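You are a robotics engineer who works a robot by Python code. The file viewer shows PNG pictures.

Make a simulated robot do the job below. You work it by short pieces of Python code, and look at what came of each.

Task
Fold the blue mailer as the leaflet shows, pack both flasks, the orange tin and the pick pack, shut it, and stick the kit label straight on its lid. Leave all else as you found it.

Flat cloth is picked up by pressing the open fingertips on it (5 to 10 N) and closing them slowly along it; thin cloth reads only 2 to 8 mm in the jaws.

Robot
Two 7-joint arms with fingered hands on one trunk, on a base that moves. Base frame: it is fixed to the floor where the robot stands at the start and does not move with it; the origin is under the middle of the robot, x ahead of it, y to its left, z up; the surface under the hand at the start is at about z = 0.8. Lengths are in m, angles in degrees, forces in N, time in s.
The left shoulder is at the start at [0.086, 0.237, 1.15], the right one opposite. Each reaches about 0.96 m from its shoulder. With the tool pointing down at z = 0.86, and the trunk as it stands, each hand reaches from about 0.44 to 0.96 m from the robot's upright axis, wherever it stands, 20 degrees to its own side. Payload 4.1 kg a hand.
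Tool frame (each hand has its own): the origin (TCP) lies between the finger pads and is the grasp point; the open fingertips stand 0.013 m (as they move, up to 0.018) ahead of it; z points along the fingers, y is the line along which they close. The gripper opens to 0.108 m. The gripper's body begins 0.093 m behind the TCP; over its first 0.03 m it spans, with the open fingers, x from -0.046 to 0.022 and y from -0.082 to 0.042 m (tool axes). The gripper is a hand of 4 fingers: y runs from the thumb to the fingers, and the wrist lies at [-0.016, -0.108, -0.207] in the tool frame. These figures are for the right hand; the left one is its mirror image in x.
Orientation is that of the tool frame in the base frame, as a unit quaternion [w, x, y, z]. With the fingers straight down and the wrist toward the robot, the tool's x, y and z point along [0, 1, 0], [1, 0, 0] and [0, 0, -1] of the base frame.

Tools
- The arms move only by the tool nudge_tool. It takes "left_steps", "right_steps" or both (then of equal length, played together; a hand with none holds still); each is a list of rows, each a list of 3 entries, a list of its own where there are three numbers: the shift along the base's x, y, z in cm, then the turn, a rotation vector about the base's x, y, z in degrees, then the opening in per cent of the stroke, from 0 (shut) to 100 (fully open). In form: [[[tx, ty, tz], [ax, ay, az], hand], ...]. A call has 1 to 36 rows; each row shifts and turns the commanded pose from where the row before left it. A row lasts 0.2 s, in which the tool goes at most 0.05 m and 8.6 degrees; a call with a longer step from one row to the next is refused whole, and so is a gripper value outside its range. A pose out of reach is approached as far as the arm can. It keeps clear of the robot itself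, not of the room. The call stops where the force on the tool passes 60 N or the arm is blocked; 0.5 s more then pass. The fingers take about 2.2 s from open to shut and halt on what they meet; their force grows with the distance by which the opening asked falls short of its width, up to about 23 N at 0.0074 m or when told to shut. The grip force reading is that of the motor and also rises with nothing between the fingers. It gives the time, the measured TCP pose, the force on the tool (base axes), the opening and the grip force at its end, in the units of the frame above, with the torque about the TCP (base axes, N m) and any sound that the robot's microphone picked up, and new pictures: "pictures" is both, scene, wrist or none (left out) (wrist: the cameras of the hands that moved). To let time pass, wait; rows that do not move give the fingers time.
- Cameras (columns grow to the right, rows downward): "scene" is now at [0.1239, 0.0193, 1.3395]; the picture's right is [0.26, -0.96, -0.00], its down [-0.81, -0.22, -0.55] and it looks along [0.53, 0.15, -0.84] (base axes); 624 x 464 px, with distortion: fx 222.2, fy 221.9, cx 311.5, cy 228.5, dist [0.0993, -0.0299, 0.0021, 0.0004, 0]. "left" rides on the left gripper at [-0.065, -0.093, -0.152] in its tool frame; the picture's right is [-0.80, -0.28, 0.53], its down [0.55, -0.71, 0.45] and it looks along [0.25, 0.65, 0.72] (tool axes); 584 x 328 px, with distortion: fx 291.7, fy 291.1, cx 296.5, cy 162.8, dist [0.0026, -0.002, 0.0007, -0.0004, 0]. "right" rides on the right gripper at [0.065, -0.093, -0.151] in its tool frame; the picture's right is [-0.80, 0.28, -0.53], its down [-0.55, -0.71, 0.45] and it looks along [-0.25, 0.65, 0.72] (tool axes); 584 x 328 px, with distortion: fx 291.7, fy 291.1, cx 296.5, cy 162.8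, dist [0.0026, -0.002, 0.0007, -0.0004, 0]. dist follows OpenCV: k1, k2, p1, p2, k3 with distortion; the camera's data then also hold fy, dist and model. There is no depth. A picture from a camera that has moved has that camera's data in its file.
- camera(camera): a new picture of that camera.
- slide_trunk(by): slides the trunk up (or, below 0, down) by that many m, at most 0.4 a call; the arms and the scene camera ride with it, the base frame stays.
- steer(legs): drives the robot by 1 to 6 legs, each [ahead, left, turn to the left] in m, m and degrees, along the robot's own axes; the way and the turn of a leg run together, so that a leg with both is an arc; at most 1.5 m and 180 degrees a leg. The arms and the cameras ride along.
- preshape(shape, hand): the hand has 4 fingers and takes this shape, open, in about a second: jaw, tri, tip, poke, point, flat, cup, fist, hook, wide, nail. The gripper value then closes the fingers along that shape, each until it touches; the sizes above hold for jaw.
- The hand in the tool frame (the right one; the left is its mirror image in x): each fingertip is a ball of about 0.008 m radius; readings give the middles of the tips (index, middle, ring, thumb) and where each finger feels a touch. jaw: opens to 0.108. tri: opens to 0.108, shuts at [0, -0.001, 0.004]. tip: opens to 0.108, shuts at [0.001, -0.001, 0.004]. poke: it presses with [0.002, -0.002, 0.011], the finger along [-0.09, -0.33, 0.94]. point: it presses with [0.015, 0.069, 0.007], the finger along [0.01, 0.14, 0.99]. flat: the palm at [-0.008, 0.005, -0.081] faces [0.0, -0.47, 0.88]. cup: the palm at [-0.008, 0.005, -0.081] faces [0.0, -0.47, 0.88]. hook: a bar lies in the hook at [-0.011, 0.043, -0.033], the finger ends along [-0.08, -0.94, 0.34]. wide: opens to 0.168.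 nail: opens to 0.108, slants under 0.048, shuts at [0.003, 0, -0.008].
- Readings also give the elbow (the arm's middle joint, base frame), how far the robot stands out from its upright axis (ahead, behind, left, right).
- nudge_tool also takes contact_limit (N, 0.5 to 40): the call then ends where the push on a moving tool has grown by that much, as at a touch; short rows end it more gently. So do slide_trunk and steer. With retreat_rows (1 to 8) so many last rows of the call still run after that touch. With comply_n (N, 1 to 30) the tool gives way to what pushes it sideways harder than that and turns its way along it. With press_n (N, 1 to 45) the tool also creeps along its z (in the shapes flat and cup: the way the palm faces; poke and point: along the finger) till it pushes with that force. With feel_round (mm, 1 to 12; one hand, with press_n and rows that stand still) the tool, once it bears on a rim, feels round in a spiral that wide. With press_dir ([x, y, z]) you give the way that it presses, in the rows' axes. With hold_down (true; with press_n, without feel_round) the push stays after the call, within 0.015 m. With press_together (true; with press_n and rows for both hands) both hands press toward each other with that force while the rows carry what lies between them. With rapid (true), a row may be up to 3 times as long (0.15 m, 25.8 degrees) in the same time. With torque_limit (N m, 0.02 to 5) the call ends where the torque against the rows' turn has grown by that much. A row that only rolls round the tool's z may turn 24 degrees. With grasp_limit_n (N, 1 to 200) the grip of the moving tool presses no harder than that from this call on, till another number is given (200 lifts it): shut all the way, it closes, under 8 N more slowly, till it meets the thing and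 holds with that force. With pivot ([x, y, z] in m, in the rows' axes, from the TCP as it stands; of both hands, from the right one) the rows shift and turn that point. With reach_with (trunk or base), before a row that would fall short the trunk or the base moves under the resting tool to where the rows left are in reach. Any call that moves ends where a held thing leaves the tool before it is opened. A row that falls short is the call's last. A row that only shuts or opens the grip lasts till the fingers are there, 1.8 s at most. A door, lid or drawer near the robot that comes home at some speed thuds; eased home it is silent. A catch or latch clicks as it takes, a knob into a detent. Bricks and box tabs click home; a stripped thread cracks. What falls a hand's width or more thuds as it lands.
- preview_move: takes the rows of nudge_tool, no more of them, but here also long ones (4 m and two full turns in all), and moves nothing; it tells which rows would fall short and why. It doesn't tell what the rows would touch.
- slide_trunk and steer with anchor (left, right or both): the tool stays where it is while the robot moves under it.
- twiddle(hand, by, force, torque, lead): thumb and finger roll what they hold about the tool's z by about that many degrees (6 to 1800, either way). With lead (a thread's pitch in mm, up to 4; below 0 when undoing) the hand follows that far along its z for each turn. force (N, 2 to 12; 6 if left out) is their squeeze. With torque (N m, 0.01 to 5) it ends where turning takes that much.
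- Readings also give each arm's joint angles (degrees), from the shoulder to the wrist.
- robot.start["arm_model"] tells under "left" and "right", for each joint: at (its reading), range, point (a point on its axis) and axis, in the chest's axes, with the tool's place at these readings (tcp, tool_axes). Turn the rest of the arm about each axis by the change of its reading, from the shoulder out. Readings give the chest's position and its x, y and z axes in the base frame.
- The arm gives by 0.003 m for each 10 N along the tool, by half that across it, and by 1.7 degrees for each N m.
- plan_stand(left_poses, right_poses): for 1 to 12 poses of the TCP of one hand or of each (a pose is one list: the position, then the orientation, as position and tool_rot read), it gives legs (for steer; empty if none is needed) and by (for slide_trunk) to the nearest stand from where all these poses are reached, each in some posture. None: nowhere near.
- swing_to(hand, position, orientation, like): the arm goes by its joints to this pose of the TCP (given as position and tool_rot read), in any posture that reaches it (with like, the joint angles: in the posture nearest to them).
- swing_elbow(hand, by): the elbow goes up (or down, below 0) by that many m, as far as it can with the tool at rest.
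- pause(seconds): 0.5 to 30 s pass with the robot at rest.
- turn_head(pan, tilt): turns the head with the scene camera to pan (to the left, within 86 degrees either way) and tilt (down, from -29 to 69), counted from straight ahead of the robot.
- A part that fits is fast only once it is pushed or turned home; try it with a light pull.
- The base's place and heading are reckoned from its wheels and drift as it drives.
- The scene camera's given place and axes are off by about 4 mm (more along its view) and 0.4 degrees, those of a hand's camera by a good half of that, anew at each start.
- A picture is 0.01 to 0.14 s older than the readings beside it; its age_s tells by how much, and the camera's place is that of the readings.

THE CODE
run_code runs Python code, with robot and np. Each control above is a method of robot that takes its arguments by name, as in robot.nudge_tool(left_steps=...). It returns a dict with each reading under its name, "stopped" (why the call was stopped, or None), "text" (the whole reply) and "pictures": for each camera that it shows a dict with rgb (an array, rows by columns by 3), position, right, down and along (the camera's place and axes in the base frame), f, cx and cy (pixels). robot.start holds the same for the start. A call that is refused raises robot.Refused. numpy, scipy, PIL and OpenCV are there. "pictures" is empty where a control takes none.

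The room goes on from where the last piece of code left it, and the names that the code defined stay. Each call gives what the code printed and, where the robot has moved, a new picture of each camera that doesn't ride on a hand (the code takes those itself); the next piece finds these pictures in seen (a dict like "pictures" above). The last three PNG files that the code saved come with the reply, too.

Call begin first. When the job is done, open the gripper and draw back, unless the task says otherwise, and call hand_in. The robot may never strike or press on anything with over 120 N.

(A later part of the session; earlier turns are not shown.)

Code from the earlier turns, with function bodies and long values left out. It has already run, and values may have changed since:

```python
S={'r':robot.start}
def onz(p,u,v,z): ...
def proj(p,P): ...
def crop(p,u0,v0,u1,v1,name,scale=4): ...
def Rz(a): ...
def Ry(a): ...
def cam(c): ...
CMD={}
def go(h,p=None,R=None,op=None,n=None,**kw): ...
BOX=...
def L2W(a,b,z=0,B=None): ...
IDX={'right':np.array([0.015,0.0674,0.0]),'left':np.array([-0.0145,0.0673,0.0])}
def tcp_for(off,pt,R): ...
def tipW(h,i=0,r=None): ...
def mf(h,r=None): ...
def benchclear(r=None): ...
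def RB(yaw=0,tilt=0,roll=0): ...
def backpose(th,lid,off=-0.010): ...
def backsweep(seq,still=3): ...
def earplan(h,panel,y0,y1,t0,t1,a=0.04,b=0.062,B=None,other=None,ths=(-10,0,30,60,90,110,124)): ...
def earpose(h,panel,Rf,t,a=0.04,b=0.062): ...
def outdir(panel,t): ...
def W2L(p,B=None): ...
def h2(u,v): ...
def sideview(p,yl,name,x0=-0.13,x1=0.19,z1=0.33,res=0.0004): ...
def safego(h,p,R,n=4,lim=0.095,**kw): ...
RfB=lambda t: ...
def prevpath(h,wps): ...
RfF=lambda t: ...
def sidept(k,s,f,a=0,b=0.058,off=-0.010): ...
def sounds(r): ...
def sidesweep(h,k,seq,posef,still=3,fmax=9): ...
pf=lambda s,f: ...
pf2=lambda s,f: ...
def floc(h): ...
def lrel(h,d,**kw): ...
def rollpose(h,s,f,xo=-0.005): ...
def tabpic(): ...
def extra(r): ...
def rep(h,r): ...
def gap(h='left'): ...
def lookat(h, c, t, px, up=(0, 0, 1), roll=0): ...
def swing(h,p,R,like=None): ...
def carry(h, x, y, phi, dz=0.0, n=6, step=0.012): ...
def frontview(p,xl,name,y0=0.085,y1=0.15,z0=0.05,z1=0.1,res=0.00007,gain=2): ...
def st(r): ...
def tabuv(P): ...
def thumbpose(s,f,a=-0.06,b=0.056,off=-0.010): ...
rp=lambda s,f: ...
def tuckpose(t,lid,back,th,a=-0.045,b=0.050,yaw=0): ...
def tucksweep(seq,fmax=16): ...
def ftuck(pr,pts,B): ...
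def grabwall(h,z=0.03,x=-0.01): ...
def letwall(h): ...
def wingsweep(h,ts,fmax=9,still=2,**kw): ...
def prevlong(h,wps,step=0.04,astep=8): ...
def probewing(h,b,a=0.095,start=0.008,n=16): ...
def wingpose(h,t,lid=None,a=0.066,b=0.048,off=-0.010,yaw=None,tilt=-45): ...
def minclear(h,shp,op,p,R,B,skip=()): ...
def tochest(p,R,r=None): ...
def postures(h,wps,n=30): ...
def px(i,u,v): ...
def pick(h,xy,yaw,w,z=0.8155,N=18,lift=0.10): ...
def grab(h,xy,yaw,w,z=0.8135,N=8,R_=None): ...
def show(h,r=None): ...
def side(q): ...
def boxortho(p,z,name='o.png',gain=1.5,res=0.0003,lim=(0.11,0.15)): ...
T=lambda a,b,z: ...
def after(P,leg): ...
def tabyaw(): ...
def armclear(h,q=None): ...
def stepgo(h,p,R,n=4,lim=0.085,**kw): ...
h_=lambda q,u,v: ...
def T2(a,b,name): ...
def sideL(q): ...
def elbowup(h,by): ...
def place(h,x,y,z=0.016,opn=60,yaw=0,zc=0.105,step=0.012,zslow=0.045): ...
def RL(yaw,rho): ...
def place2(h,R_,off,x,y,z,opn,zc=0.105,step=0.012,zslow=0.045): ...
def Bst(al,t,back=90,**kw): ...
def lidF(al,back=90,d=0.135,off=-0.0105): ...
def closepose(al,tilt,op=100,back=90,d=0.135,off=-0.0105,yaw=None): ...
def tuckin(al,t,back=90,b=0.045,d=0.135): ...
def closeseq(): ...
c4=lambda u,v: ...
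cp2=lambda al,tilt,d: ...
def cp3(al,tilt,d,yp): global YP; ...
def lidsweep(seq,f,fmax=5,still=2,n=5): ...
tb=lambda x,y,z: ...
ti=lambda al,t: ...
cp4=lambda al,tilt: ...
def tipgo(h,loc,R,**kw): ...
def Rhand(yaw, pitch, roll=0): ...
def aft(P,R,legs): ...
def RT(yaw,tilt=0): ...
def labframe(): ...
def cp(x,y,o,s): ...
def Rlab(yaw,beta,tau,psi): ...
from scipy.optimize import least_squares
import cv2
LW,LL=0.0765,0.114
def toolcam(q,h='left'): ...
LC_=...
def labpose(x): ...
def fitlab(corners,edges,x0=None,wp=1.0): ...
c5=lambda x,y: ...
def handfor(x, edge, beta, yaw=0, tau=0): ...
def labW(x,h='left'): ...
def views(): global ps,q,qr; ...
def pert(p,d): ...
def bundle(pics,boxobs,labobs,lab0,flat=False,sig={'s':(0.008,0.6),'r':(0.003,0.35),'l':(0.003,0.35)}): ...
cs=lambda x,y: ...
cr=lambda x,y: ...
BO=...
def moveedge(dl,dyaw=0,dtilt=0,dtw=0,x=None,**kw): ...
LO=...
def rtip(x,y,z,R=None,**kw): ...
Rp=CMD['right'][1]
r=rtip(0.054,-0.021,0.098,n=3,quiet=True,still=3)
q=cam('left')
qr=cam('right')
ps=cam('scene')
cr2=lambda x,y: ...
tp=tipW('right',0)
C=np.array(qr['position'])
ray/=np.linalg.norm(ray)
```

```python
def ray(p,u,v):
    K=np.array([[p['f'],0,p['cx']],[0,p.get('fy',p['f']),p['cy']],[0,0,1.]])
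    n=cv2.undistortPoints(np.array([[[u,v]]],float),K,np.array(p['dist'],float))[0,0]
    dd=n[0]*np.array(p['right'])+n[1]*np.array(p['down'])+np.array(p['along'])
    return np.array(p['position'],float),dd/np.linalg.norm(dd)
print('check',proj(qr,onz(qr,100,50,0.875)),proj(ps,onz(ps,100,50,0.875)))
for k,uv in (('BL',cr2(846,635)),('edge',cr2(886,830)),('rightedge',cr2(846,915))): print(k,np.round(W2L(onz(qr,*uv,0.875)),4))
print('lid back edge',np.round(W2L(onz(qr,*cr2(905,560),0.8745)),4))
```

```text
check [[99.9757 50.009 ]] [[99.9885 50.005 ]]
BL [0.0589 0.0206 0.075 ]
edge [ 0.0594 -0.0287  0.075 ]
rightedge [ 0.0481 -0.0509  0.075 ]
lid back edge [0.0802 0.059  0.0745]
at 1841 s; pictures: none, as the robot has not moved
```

```python
for dz in (0.003,0.002,0.0015,0.0015,0.0015,0.001,0.001,0.001):
    r=go('right',CMD['right'][0]+np.array([0,0,-dz]),Rp,n=1,still=3,quiet=True)
    F=mf('right'); t=r.get('right_touch')
    print(np.round(W2L(tipW('right',0)),4),np.round(F,2),t,r.get('sound'))
    if F[2]>0.7: break
show('left')
qr=cam('right'); crop(qr,120,0,360,210,'r.png',5)
```

```text
[ 0.0551 -0.0213  0.0924] [ 0.18  0.25 -0.15] None None
[ 0.0532 -0.0221  0.0922] [0.03 0.03 0.04] None None
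[ 0.054  -0.021   0.0897] [-0.2   0.2   0.14] None None
[ 0.0545 -0.021   0.0878] [ 0.1  -0.3   0.26] [[0.0166, 0.0653, 0.0065], None, None, None] None
[ 0.0538 -0.0189  0.0879] [ 0.26 -0.66  1.55] [[0.0168, 0.0671, 0.0046], None, None, None] None
t1847.2 z0.9161 op 0.0000 gf 5.9 F [ 0.2  0.1 -0.3] touch [(-0.1, 4.4), (0.4, 4.7), None, (-0.7, 3.8)] tips [(5.2, 4.7), (6.0, 3.9), (-5.2, -70.5), (-7.5, 2.8)]
at 1847 s; pictures: scene, r.png
```

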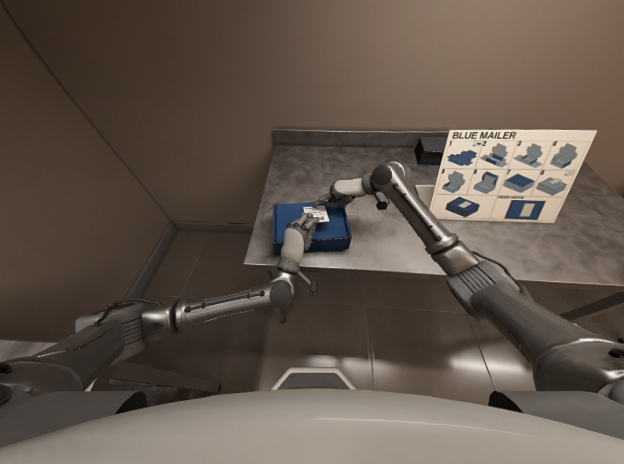

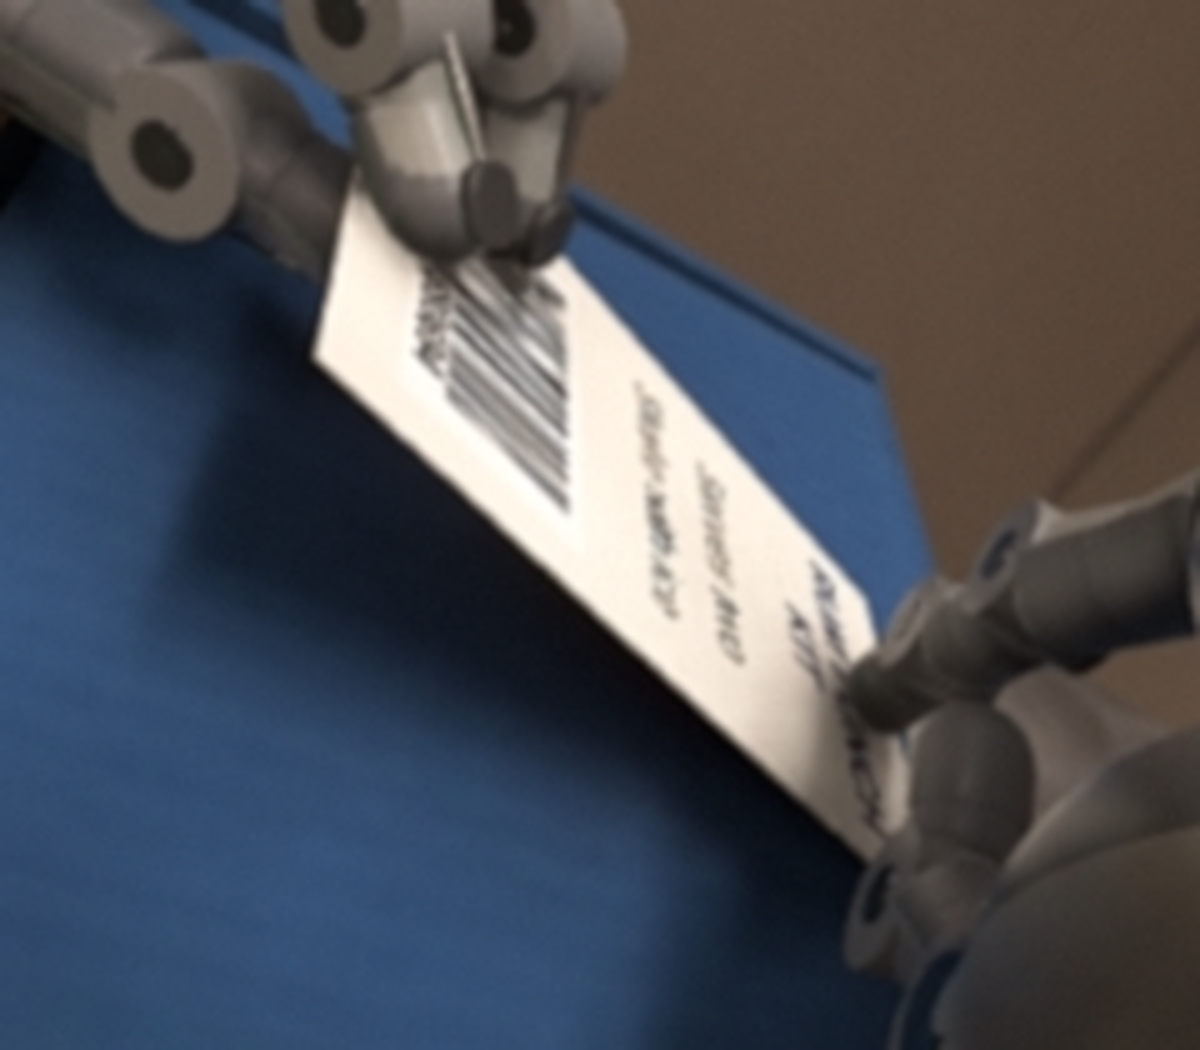

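```python
def tilt_about_thumb(deg,dl):
    P,R=CMD['left']; th=P+R.apply(S['r']['left_fingertips'][3]); Rb=Rz(BOX['phi']); dR=Rb*Ry(deg)*Rb.inv()
    return th+Rb.apply(dl)+dR.apply(P-th), dR*R
print('thumb',np.round(W2L(tipW('left',3)),4))
for deg,dz in ((15,-0.008),(27,-0.019)):
    p_,R_=tilt_about_thumb(deg,[0,0,dz+0.004]); print(deg,minclear('left','jaw',12,p_,R_,dict(BOX)))
print(prevlong('left',[tilt_about_thumb(27,[0,0,-0.015]),tilt_about_thumb(27,[-0.04,0,-0.015])]))
r=go('right',CMD['right'][0]+Rz(BOX['phi']).apply([0,-0.001,0]),Rp,n=1,still=3,quiet=True,press_n=1.5,press_dir=[0,0,-1],hold_down=True)
print(np.round(W2L(tipW('right',0)),4),np.round(mf('right'),2),r['stopped'])
print(r['text'][:300])
qr=cam('right'); crop(qr,120,0,360,210,'r.png',5)
```

```text
thumb [-0.0369 -0.0119  0.1086]
15 (np.float64(0.009770862619912526), 'lid/thumb2')
27 (np.float64(-0.000306297575590868), 'lid/thumb2')
every row is in reach
[ 0.0528 -0.0217  0.0875] [-0.07  0.16  1.57] None
time: 1848.5
left_position: [0.1734, 0.317, 0.9161]
left_tool_rot: [0.486, 0.504, 0.605, 0.379]
left_contact_force: [0.2, 0.5, -0.7]
left_mean force: [0.05, -0.06, 0.17]
left_torque: [-0.01, 0.02, 0.0]
left_opening: 0.0
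left_grip_force: 6.2
left_shape: tri
left_fingertips: [[-0.0089, 0.0048, 0.0043]
at 1848 s; pictures: scene, r.png
```

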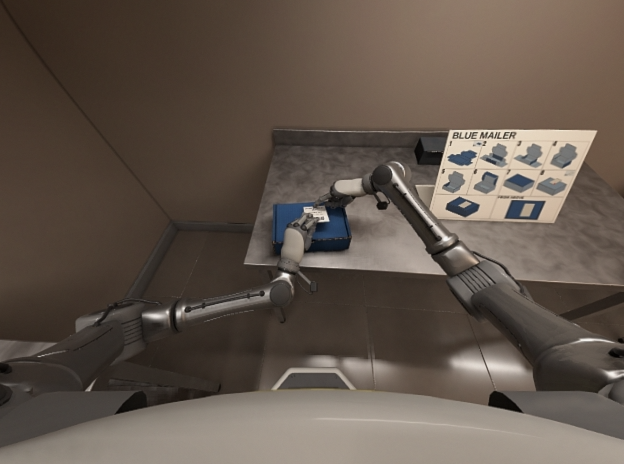

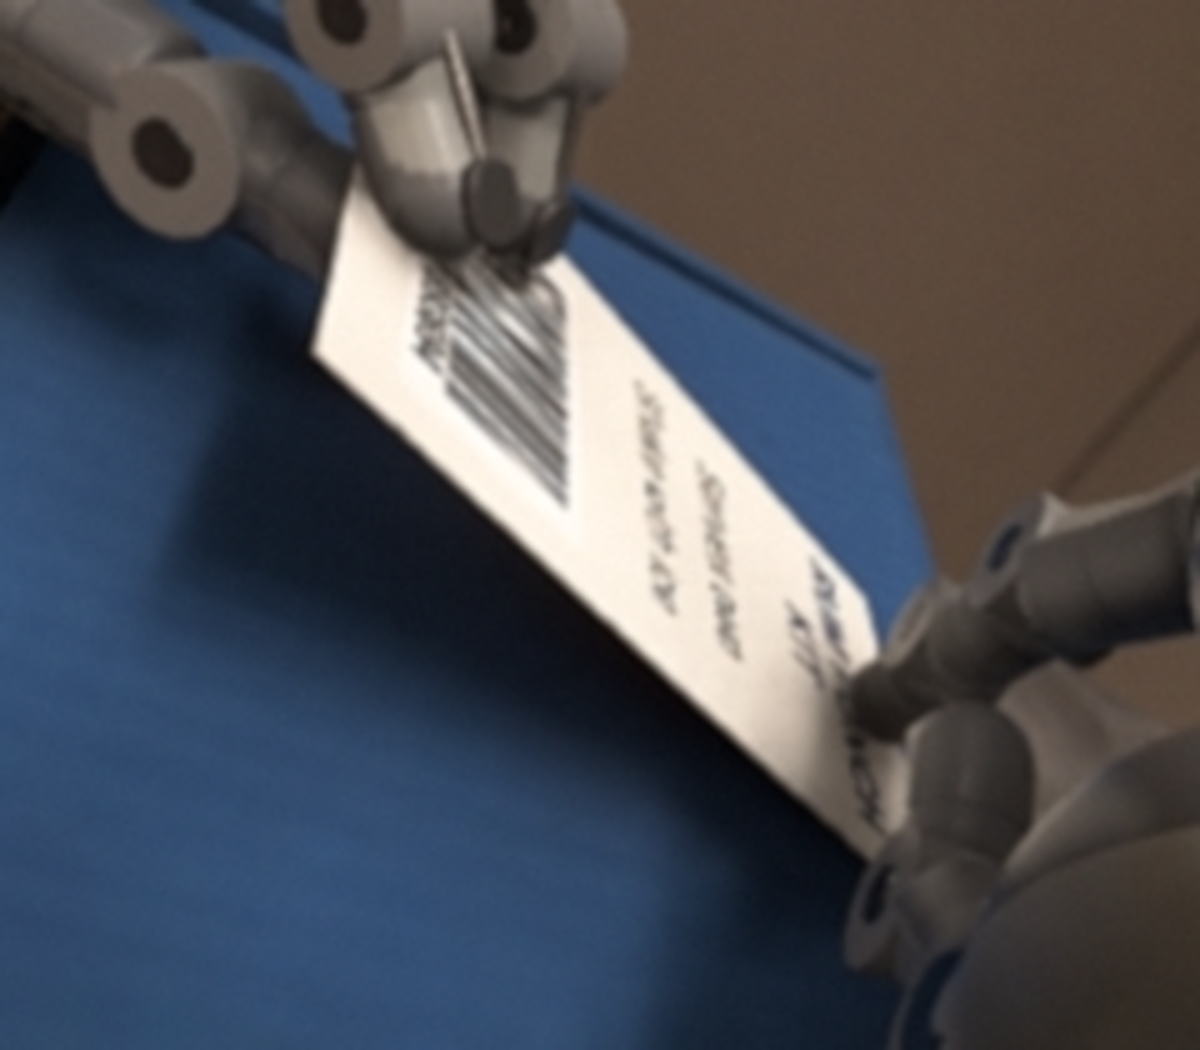

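```python
def state():
    print('thumb',np.round(W2L(tipW('left',3)),4),'rtip',np.round(W2L(tipW('right',0)),4),'Fr',np.round(mf('right'),2),'touchL',[t is not None for t in (S['r'].get('left_touch') or [None]*4)],S['r']['stopped'],S['r'].get('sound'))
def views2():
    global q,qr,ps
    q=cam('left'); crop(q,230,130,430,328,'a.png',5)
    qr=cam('right'); crop(qr,120,0,360,210,'r.png',5)
    ps=cam('scene'); crop(ps,265,180,365,265,'s.png',11)
r=go('left',op=10,n=1,still=5,quiet=True); state()
views2()
```

```text
thumb [-0.0379 -0.0113  0.1011] rtip [ 0.0546 -0.0228  0.0891] Fr [0.17 0.32 1.52] touchL [False, False, False, False] None None
at 1851 s; pictures: scene, a.png, r.png, s.png
```

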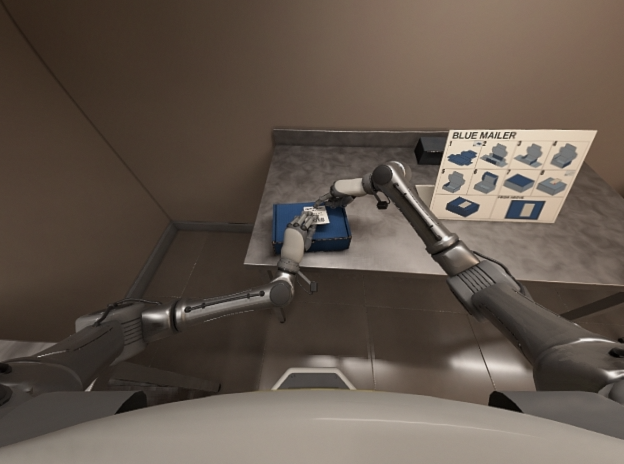

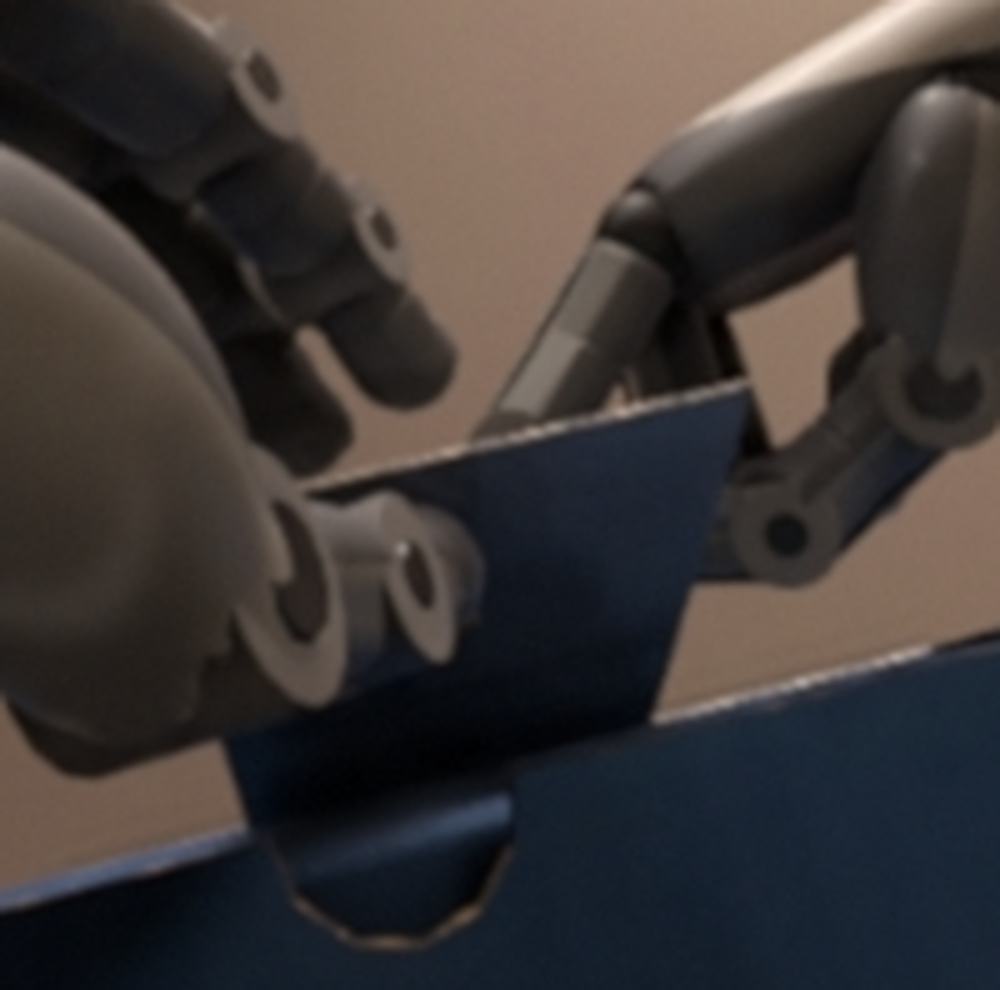

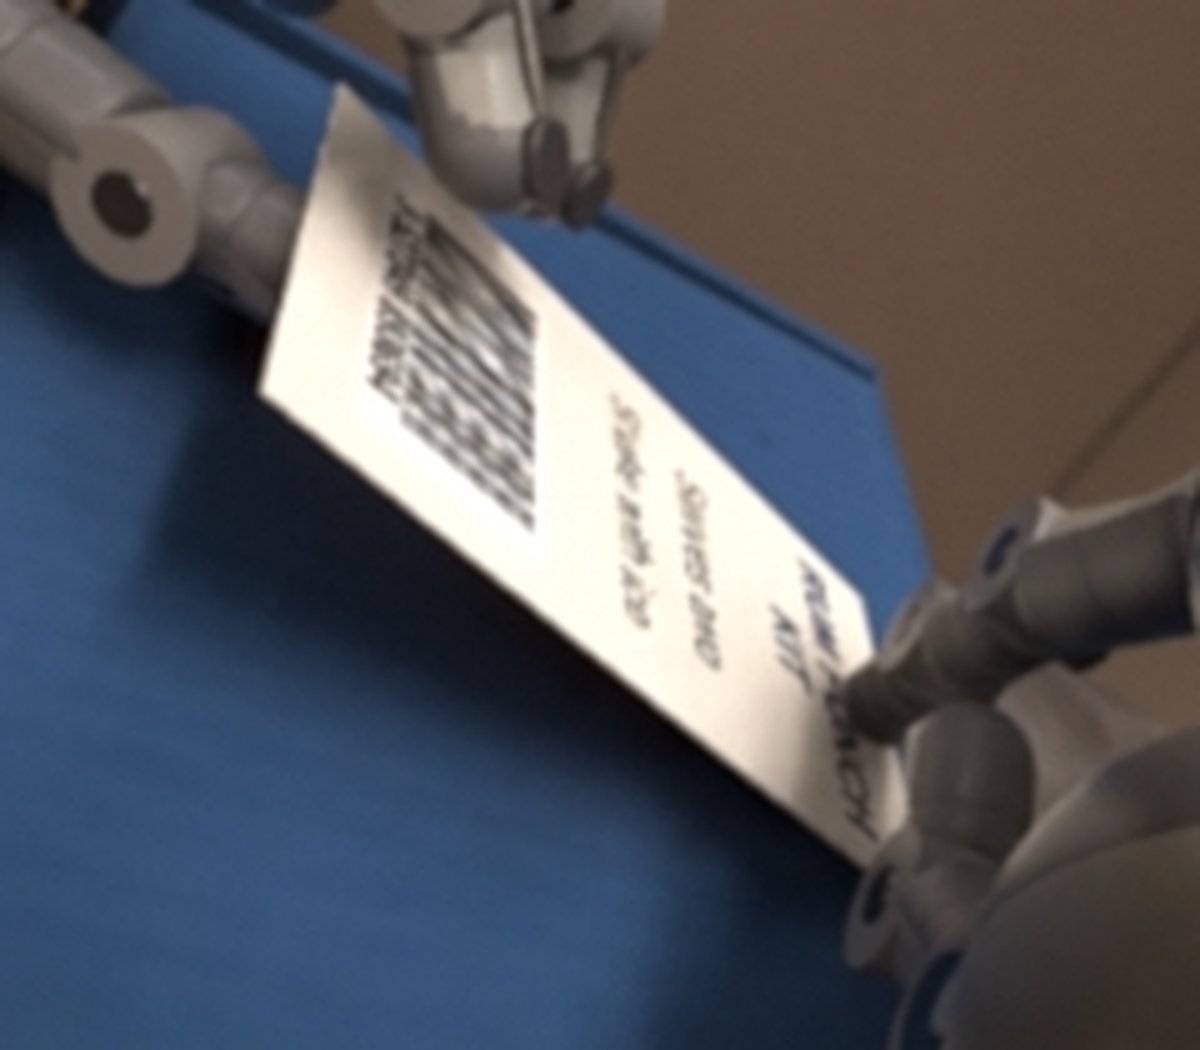

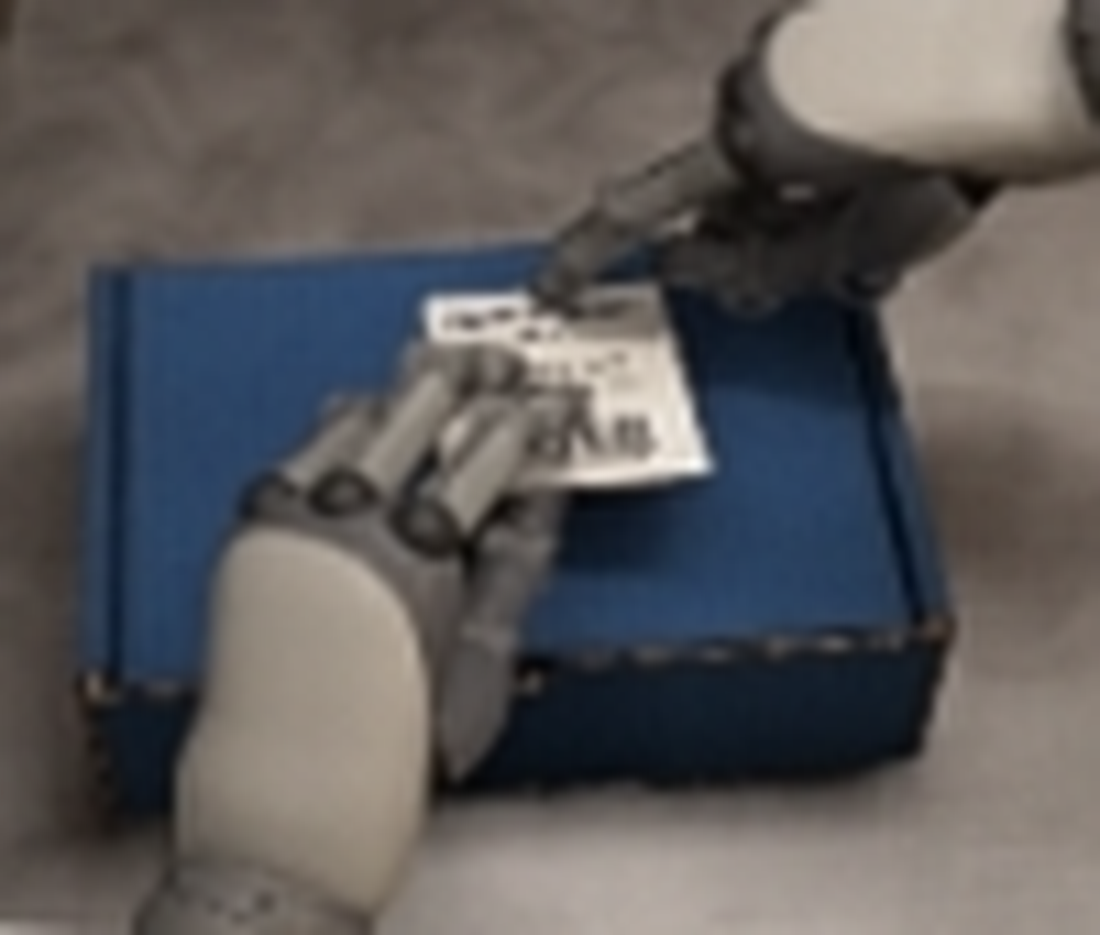

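```python
p_,R_=tilt_about_thumb(24,[-0.004,0,-0.007])
r=go('left',p_,R_,n=8,still=2,quiet=True); state(); print(np.round(mf('left'),2),r['left_joint angles'])
views2()
```

```text
thumb [-0.0409 -0.0114  0.0934] rtip [ 0.0555 -0.0219  0.0871] Fr [0.19 0.02 0.83] touchL [False, False, False, False] None None
[-0.17  0.46  0.06] [29.6, 35.1, -64.4, 120.5, 134.6, 62.1, -75.6]
at 1853 s; pictures: scene, a.png, r.png, s.png
```

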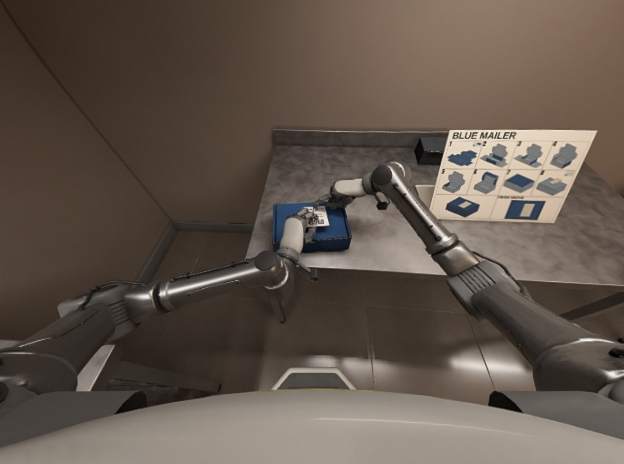

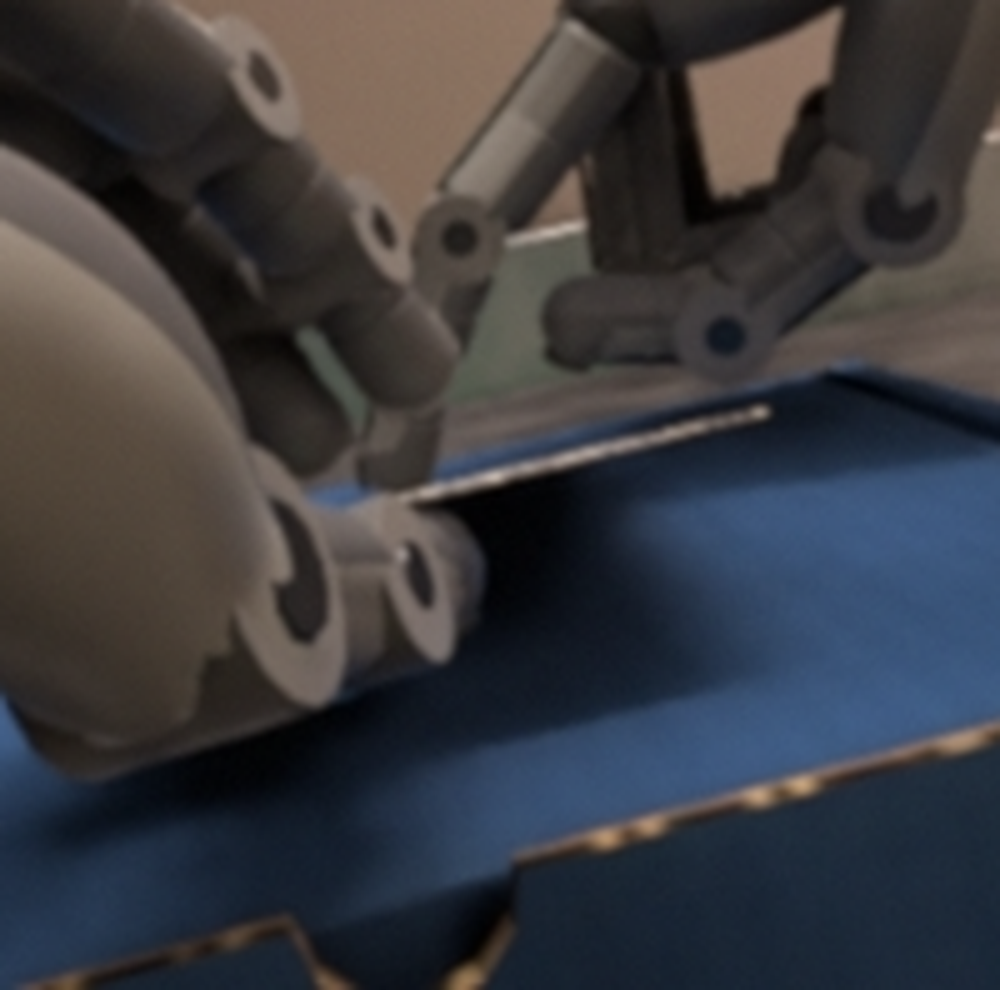

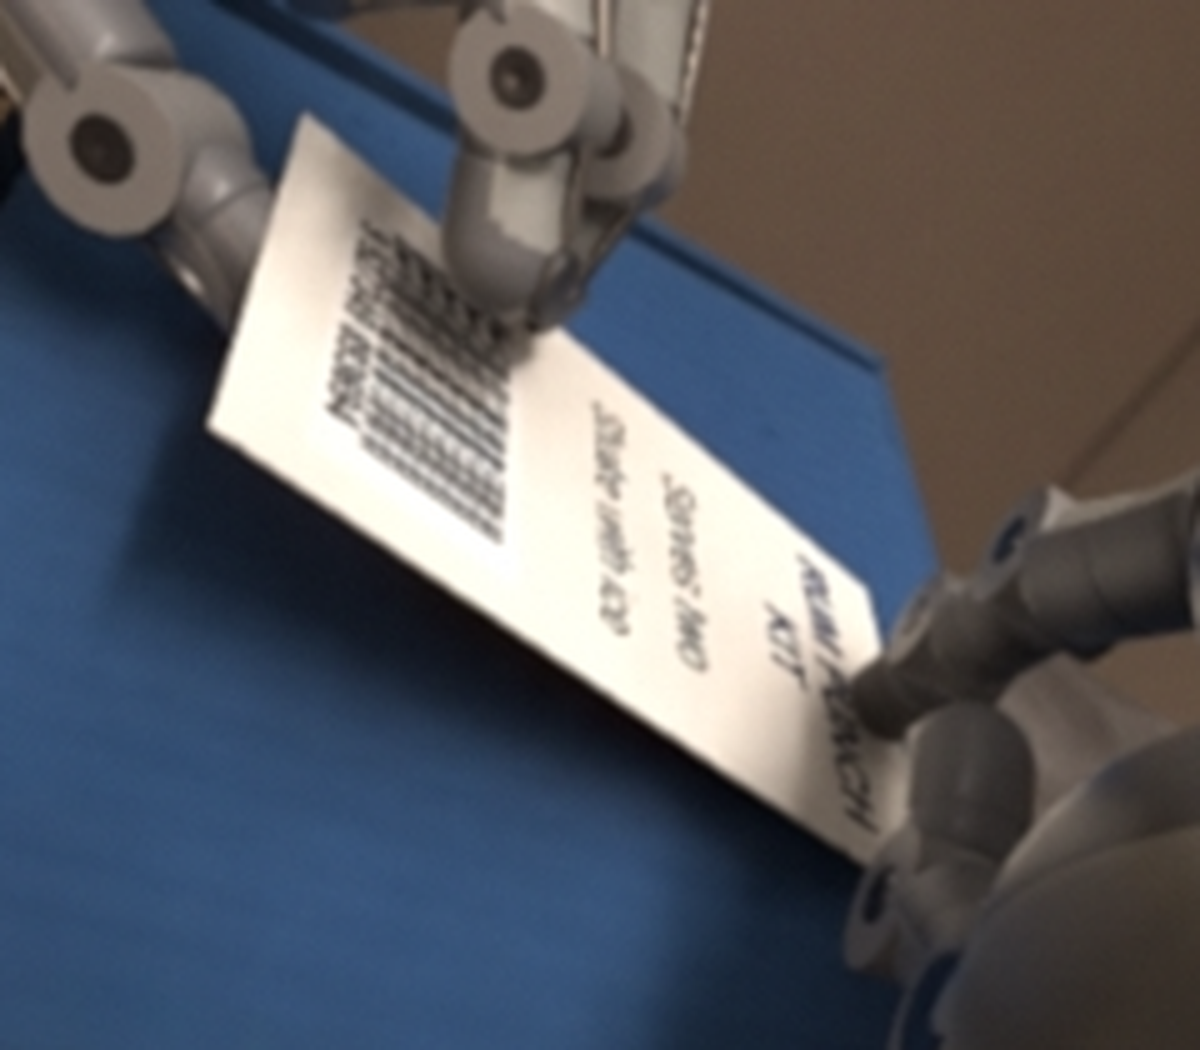

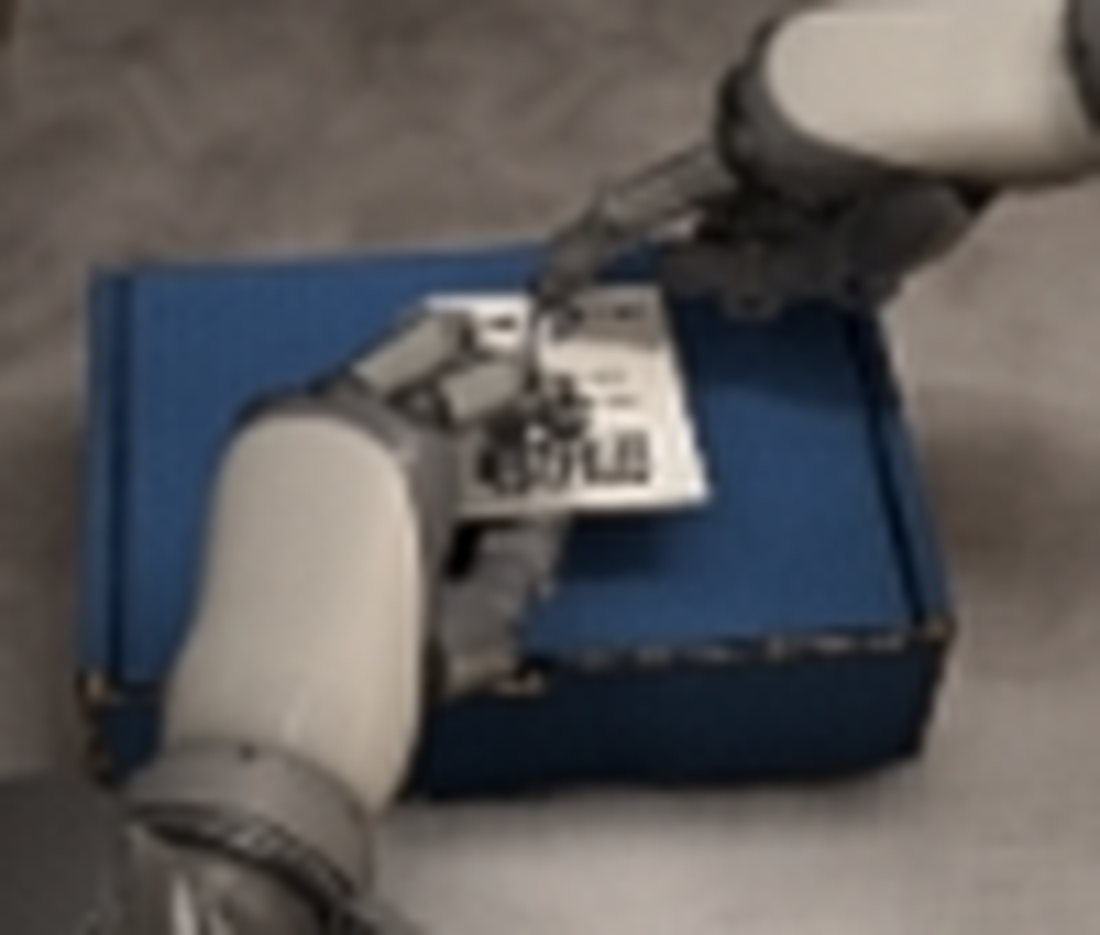

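```python
def labright(pic,corners,edges,zl=0.875):
    def geo(x):
        Rl=Rz(BOX['phi']+x[2])*Ry(x[3]); e=L2W(x[0],x[1],zl-0.8+x[4])
        return {k:e+Rl.apply(v-np.array([LL/2,0,0])) for k,v in LC_.items()}
    def res(x):
        G=geo(x); o=[x[4]/0.001*0.3]
        for k,uv in corners.items(): o+=list(proj(pic,G[k])[0]-uv)
        for (a_,b_),uv in edges:
            pa,pb=proj(pic,G[a_])[0],proj(pic,G[b_])[0]; dd=(pb-pa)/np.linalg.norm(pb-pa); w=np.array(uv)-pa; o.append(dd[0]*w[1]-dd[1]*w[0])
        return o
    s=least_squares(res,[0.058,-0.02,0,10,0],x_scale=[.001,.001,1,1,.001]); print('far edge x,y %.4f %.4f yaw %.2f tilt %.1f dz %.4f rms %.2f'%(*s.x,np.sqrt(np.mean(s.fun**2)))); return s.x
labright(qr,{'FL':cr2(305,112),'FR':cr2(207,427),'BL':cr2(864,585)},[(('FR','BR'),cr2(855,860)),(('BL','BR'),cr2(882,650))])
e1,e2=W2L(onz(qr,*cr2(888,365),0.875)),W2L(onz(qr,*cr2(940,565),0.875)); print(e1,e2,np.degrees(np.arctan2(-(e1[0]-e2[0]),e1[1]-e2[1])))
LO=[('s','BL',cs(424,298)),('s','BR',cs(657,283)),('s','FR',cs(710,497)),('r','FR',cr2(207,427)),('r','FL',cr2(305,112)),('r','BL',cr2(864,585))]
l,b,d=bundle({'s':ps,'r':qr},BO[:5]+[('r','BLt',cr2(886,357))],LO,[0.005,-0.018,0.09,0,13,0])
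```

```text
far edge x,y 0.0582 -0.0172 yaw 0.54 tilt 13.3 dz 0.0010 rms 0.36
[0.0825 0.1254 0.075 ] [0.0811 0.0452 0.075 ] -0.9801099432059145
box shift [ 0.0014  0.0025 -0.1867] dims [0.1275 0.0816 0.0749 0.0031] rms 0.25
label centre [ 0.0021 -0.0194  0.0888] yaw,tilt,twist [ 0.67 13.26  0.37] sd [0.0016 0.0012 0.0016 0.5498 0.3847 0.3952]
   FL [-0.0539  0.0181  0.1022]
   FR [-0.053  -0.0584  0.1017]
   BL [0.0571 0.0196 0.076 ]
   BR [ 0.058  -0.0569  0.0755]
at 1853 s; pictures: none, as the robot has not moved
```

```python
Rb=Rz(BOX['phi'])
r=go('left',CMD['left'][0]+Rb.apply([-0.003,0.0012,-0.005]),CMD['left'][1],n=5,still=5,quiet=True); state(); print(np.round(mf('left'),2))
r=go('left',CMD['left'][0]+Rb.apply([-0.009,0.0,0]),CMD['left'][1],n=6,still=3,quiet=True); state(); print(np.round(mf('left'),2))
views2()
```

```text
thumb [-0.0454 -0.0099  0.0884] rtip [ 0.0544 -0.0218  0.0857] Fr [ 0.07 -0.15  1.28] touchL [False, False, False, False] None None
[-0.27  0.11  0.03]
thumb [-0.0533 -0.0092  0.0889] rtip [ 0.055  -0.0221  0.0857] Fr [ 0.1  -0.15  1.05] touchL [False, False, False, False] None None
[-0.17  0.09  0.07]
at 1857 s; pictures: scene, a.png, r.png, s.png
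```

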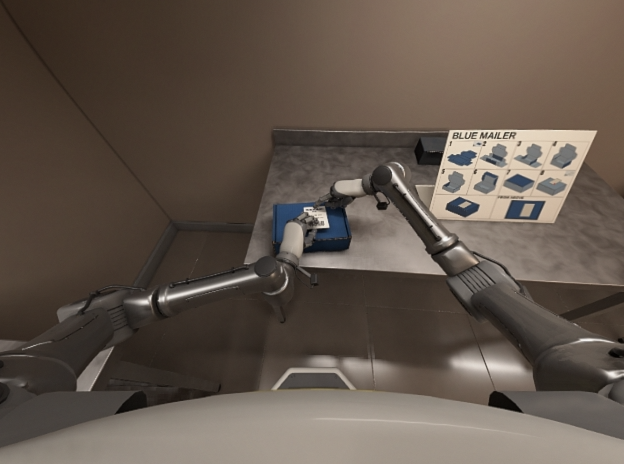

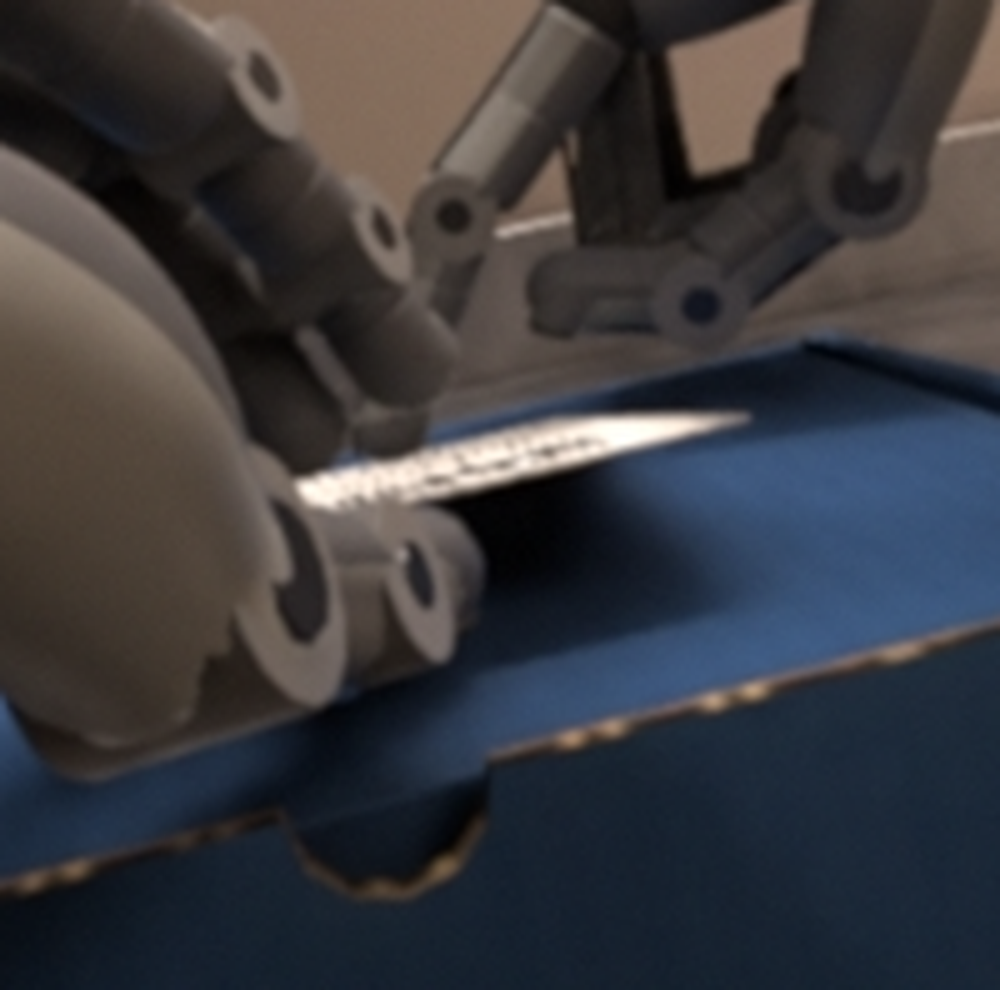

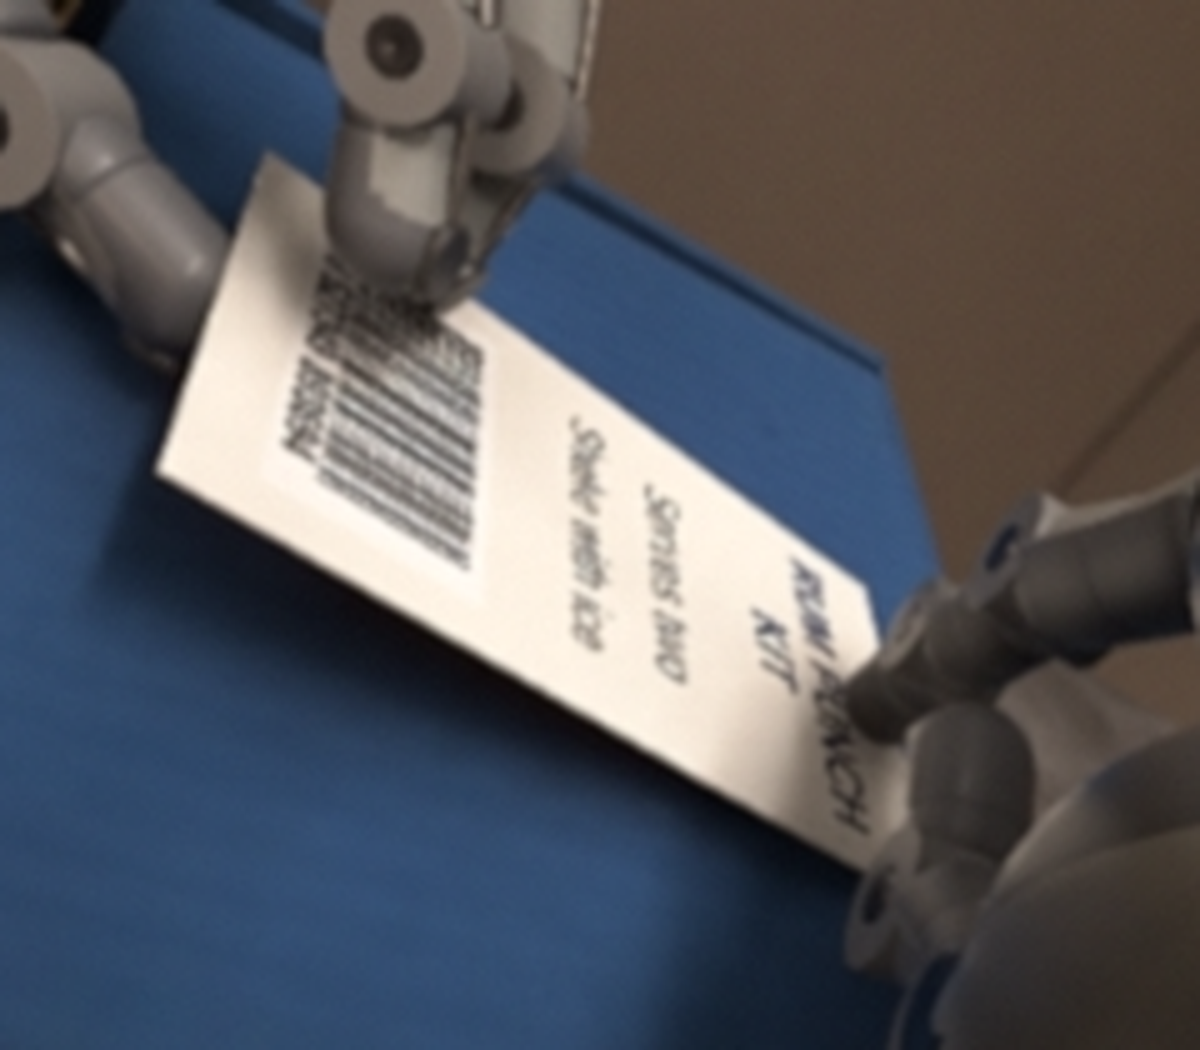

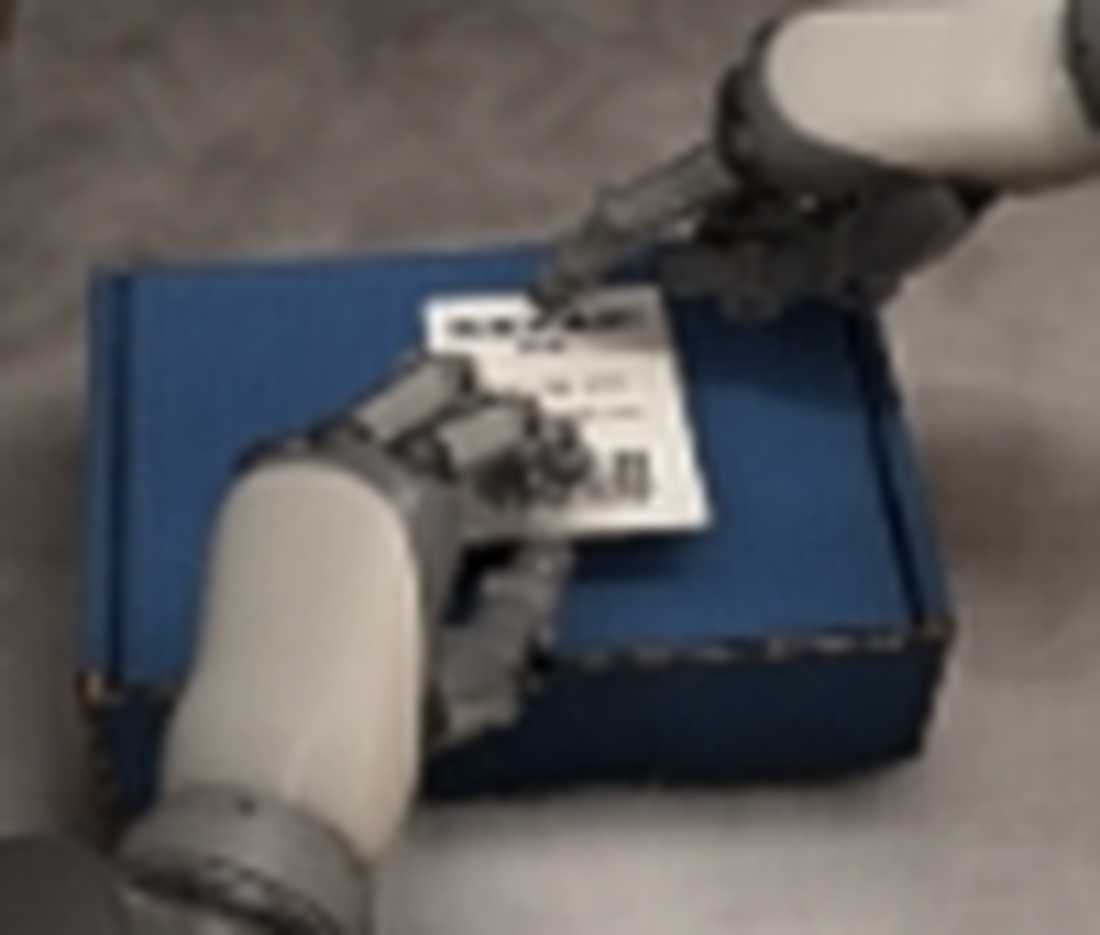

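```python
x_=labright(qr,{'FL':cr2(268,150),'FR':cr2(154,470),'BL':cr2(864,585)},[(('FR','BR'),cr2(855,868)),(('BL','BR'),cr2(882,650))])
if abs(x_[2])<1.5:
    r=go('left',CMD['left'][0]+Rb.apply([-0.016,0.0,0]),CMD['left'][1],n=14,still=4,quiet=True); state(); print(np.round(mf('left'),2))
    views2()
```

```text
far edge x,y 0.0598 -0.0183 yaw 0.15 tilt 9.3 dz 0.0010 rms 0.30
thumb [-0.07   -0.0107  0.0893] rtip [ 0.0545 -0.0218  0.0835] Fr [-0.11 -0.17  1.32] touchL [False, False, False, False] None None
[ 0.01  0.02 -0.02]
at 1861 s; pictures: scene, a.png, r.png, s.png
```

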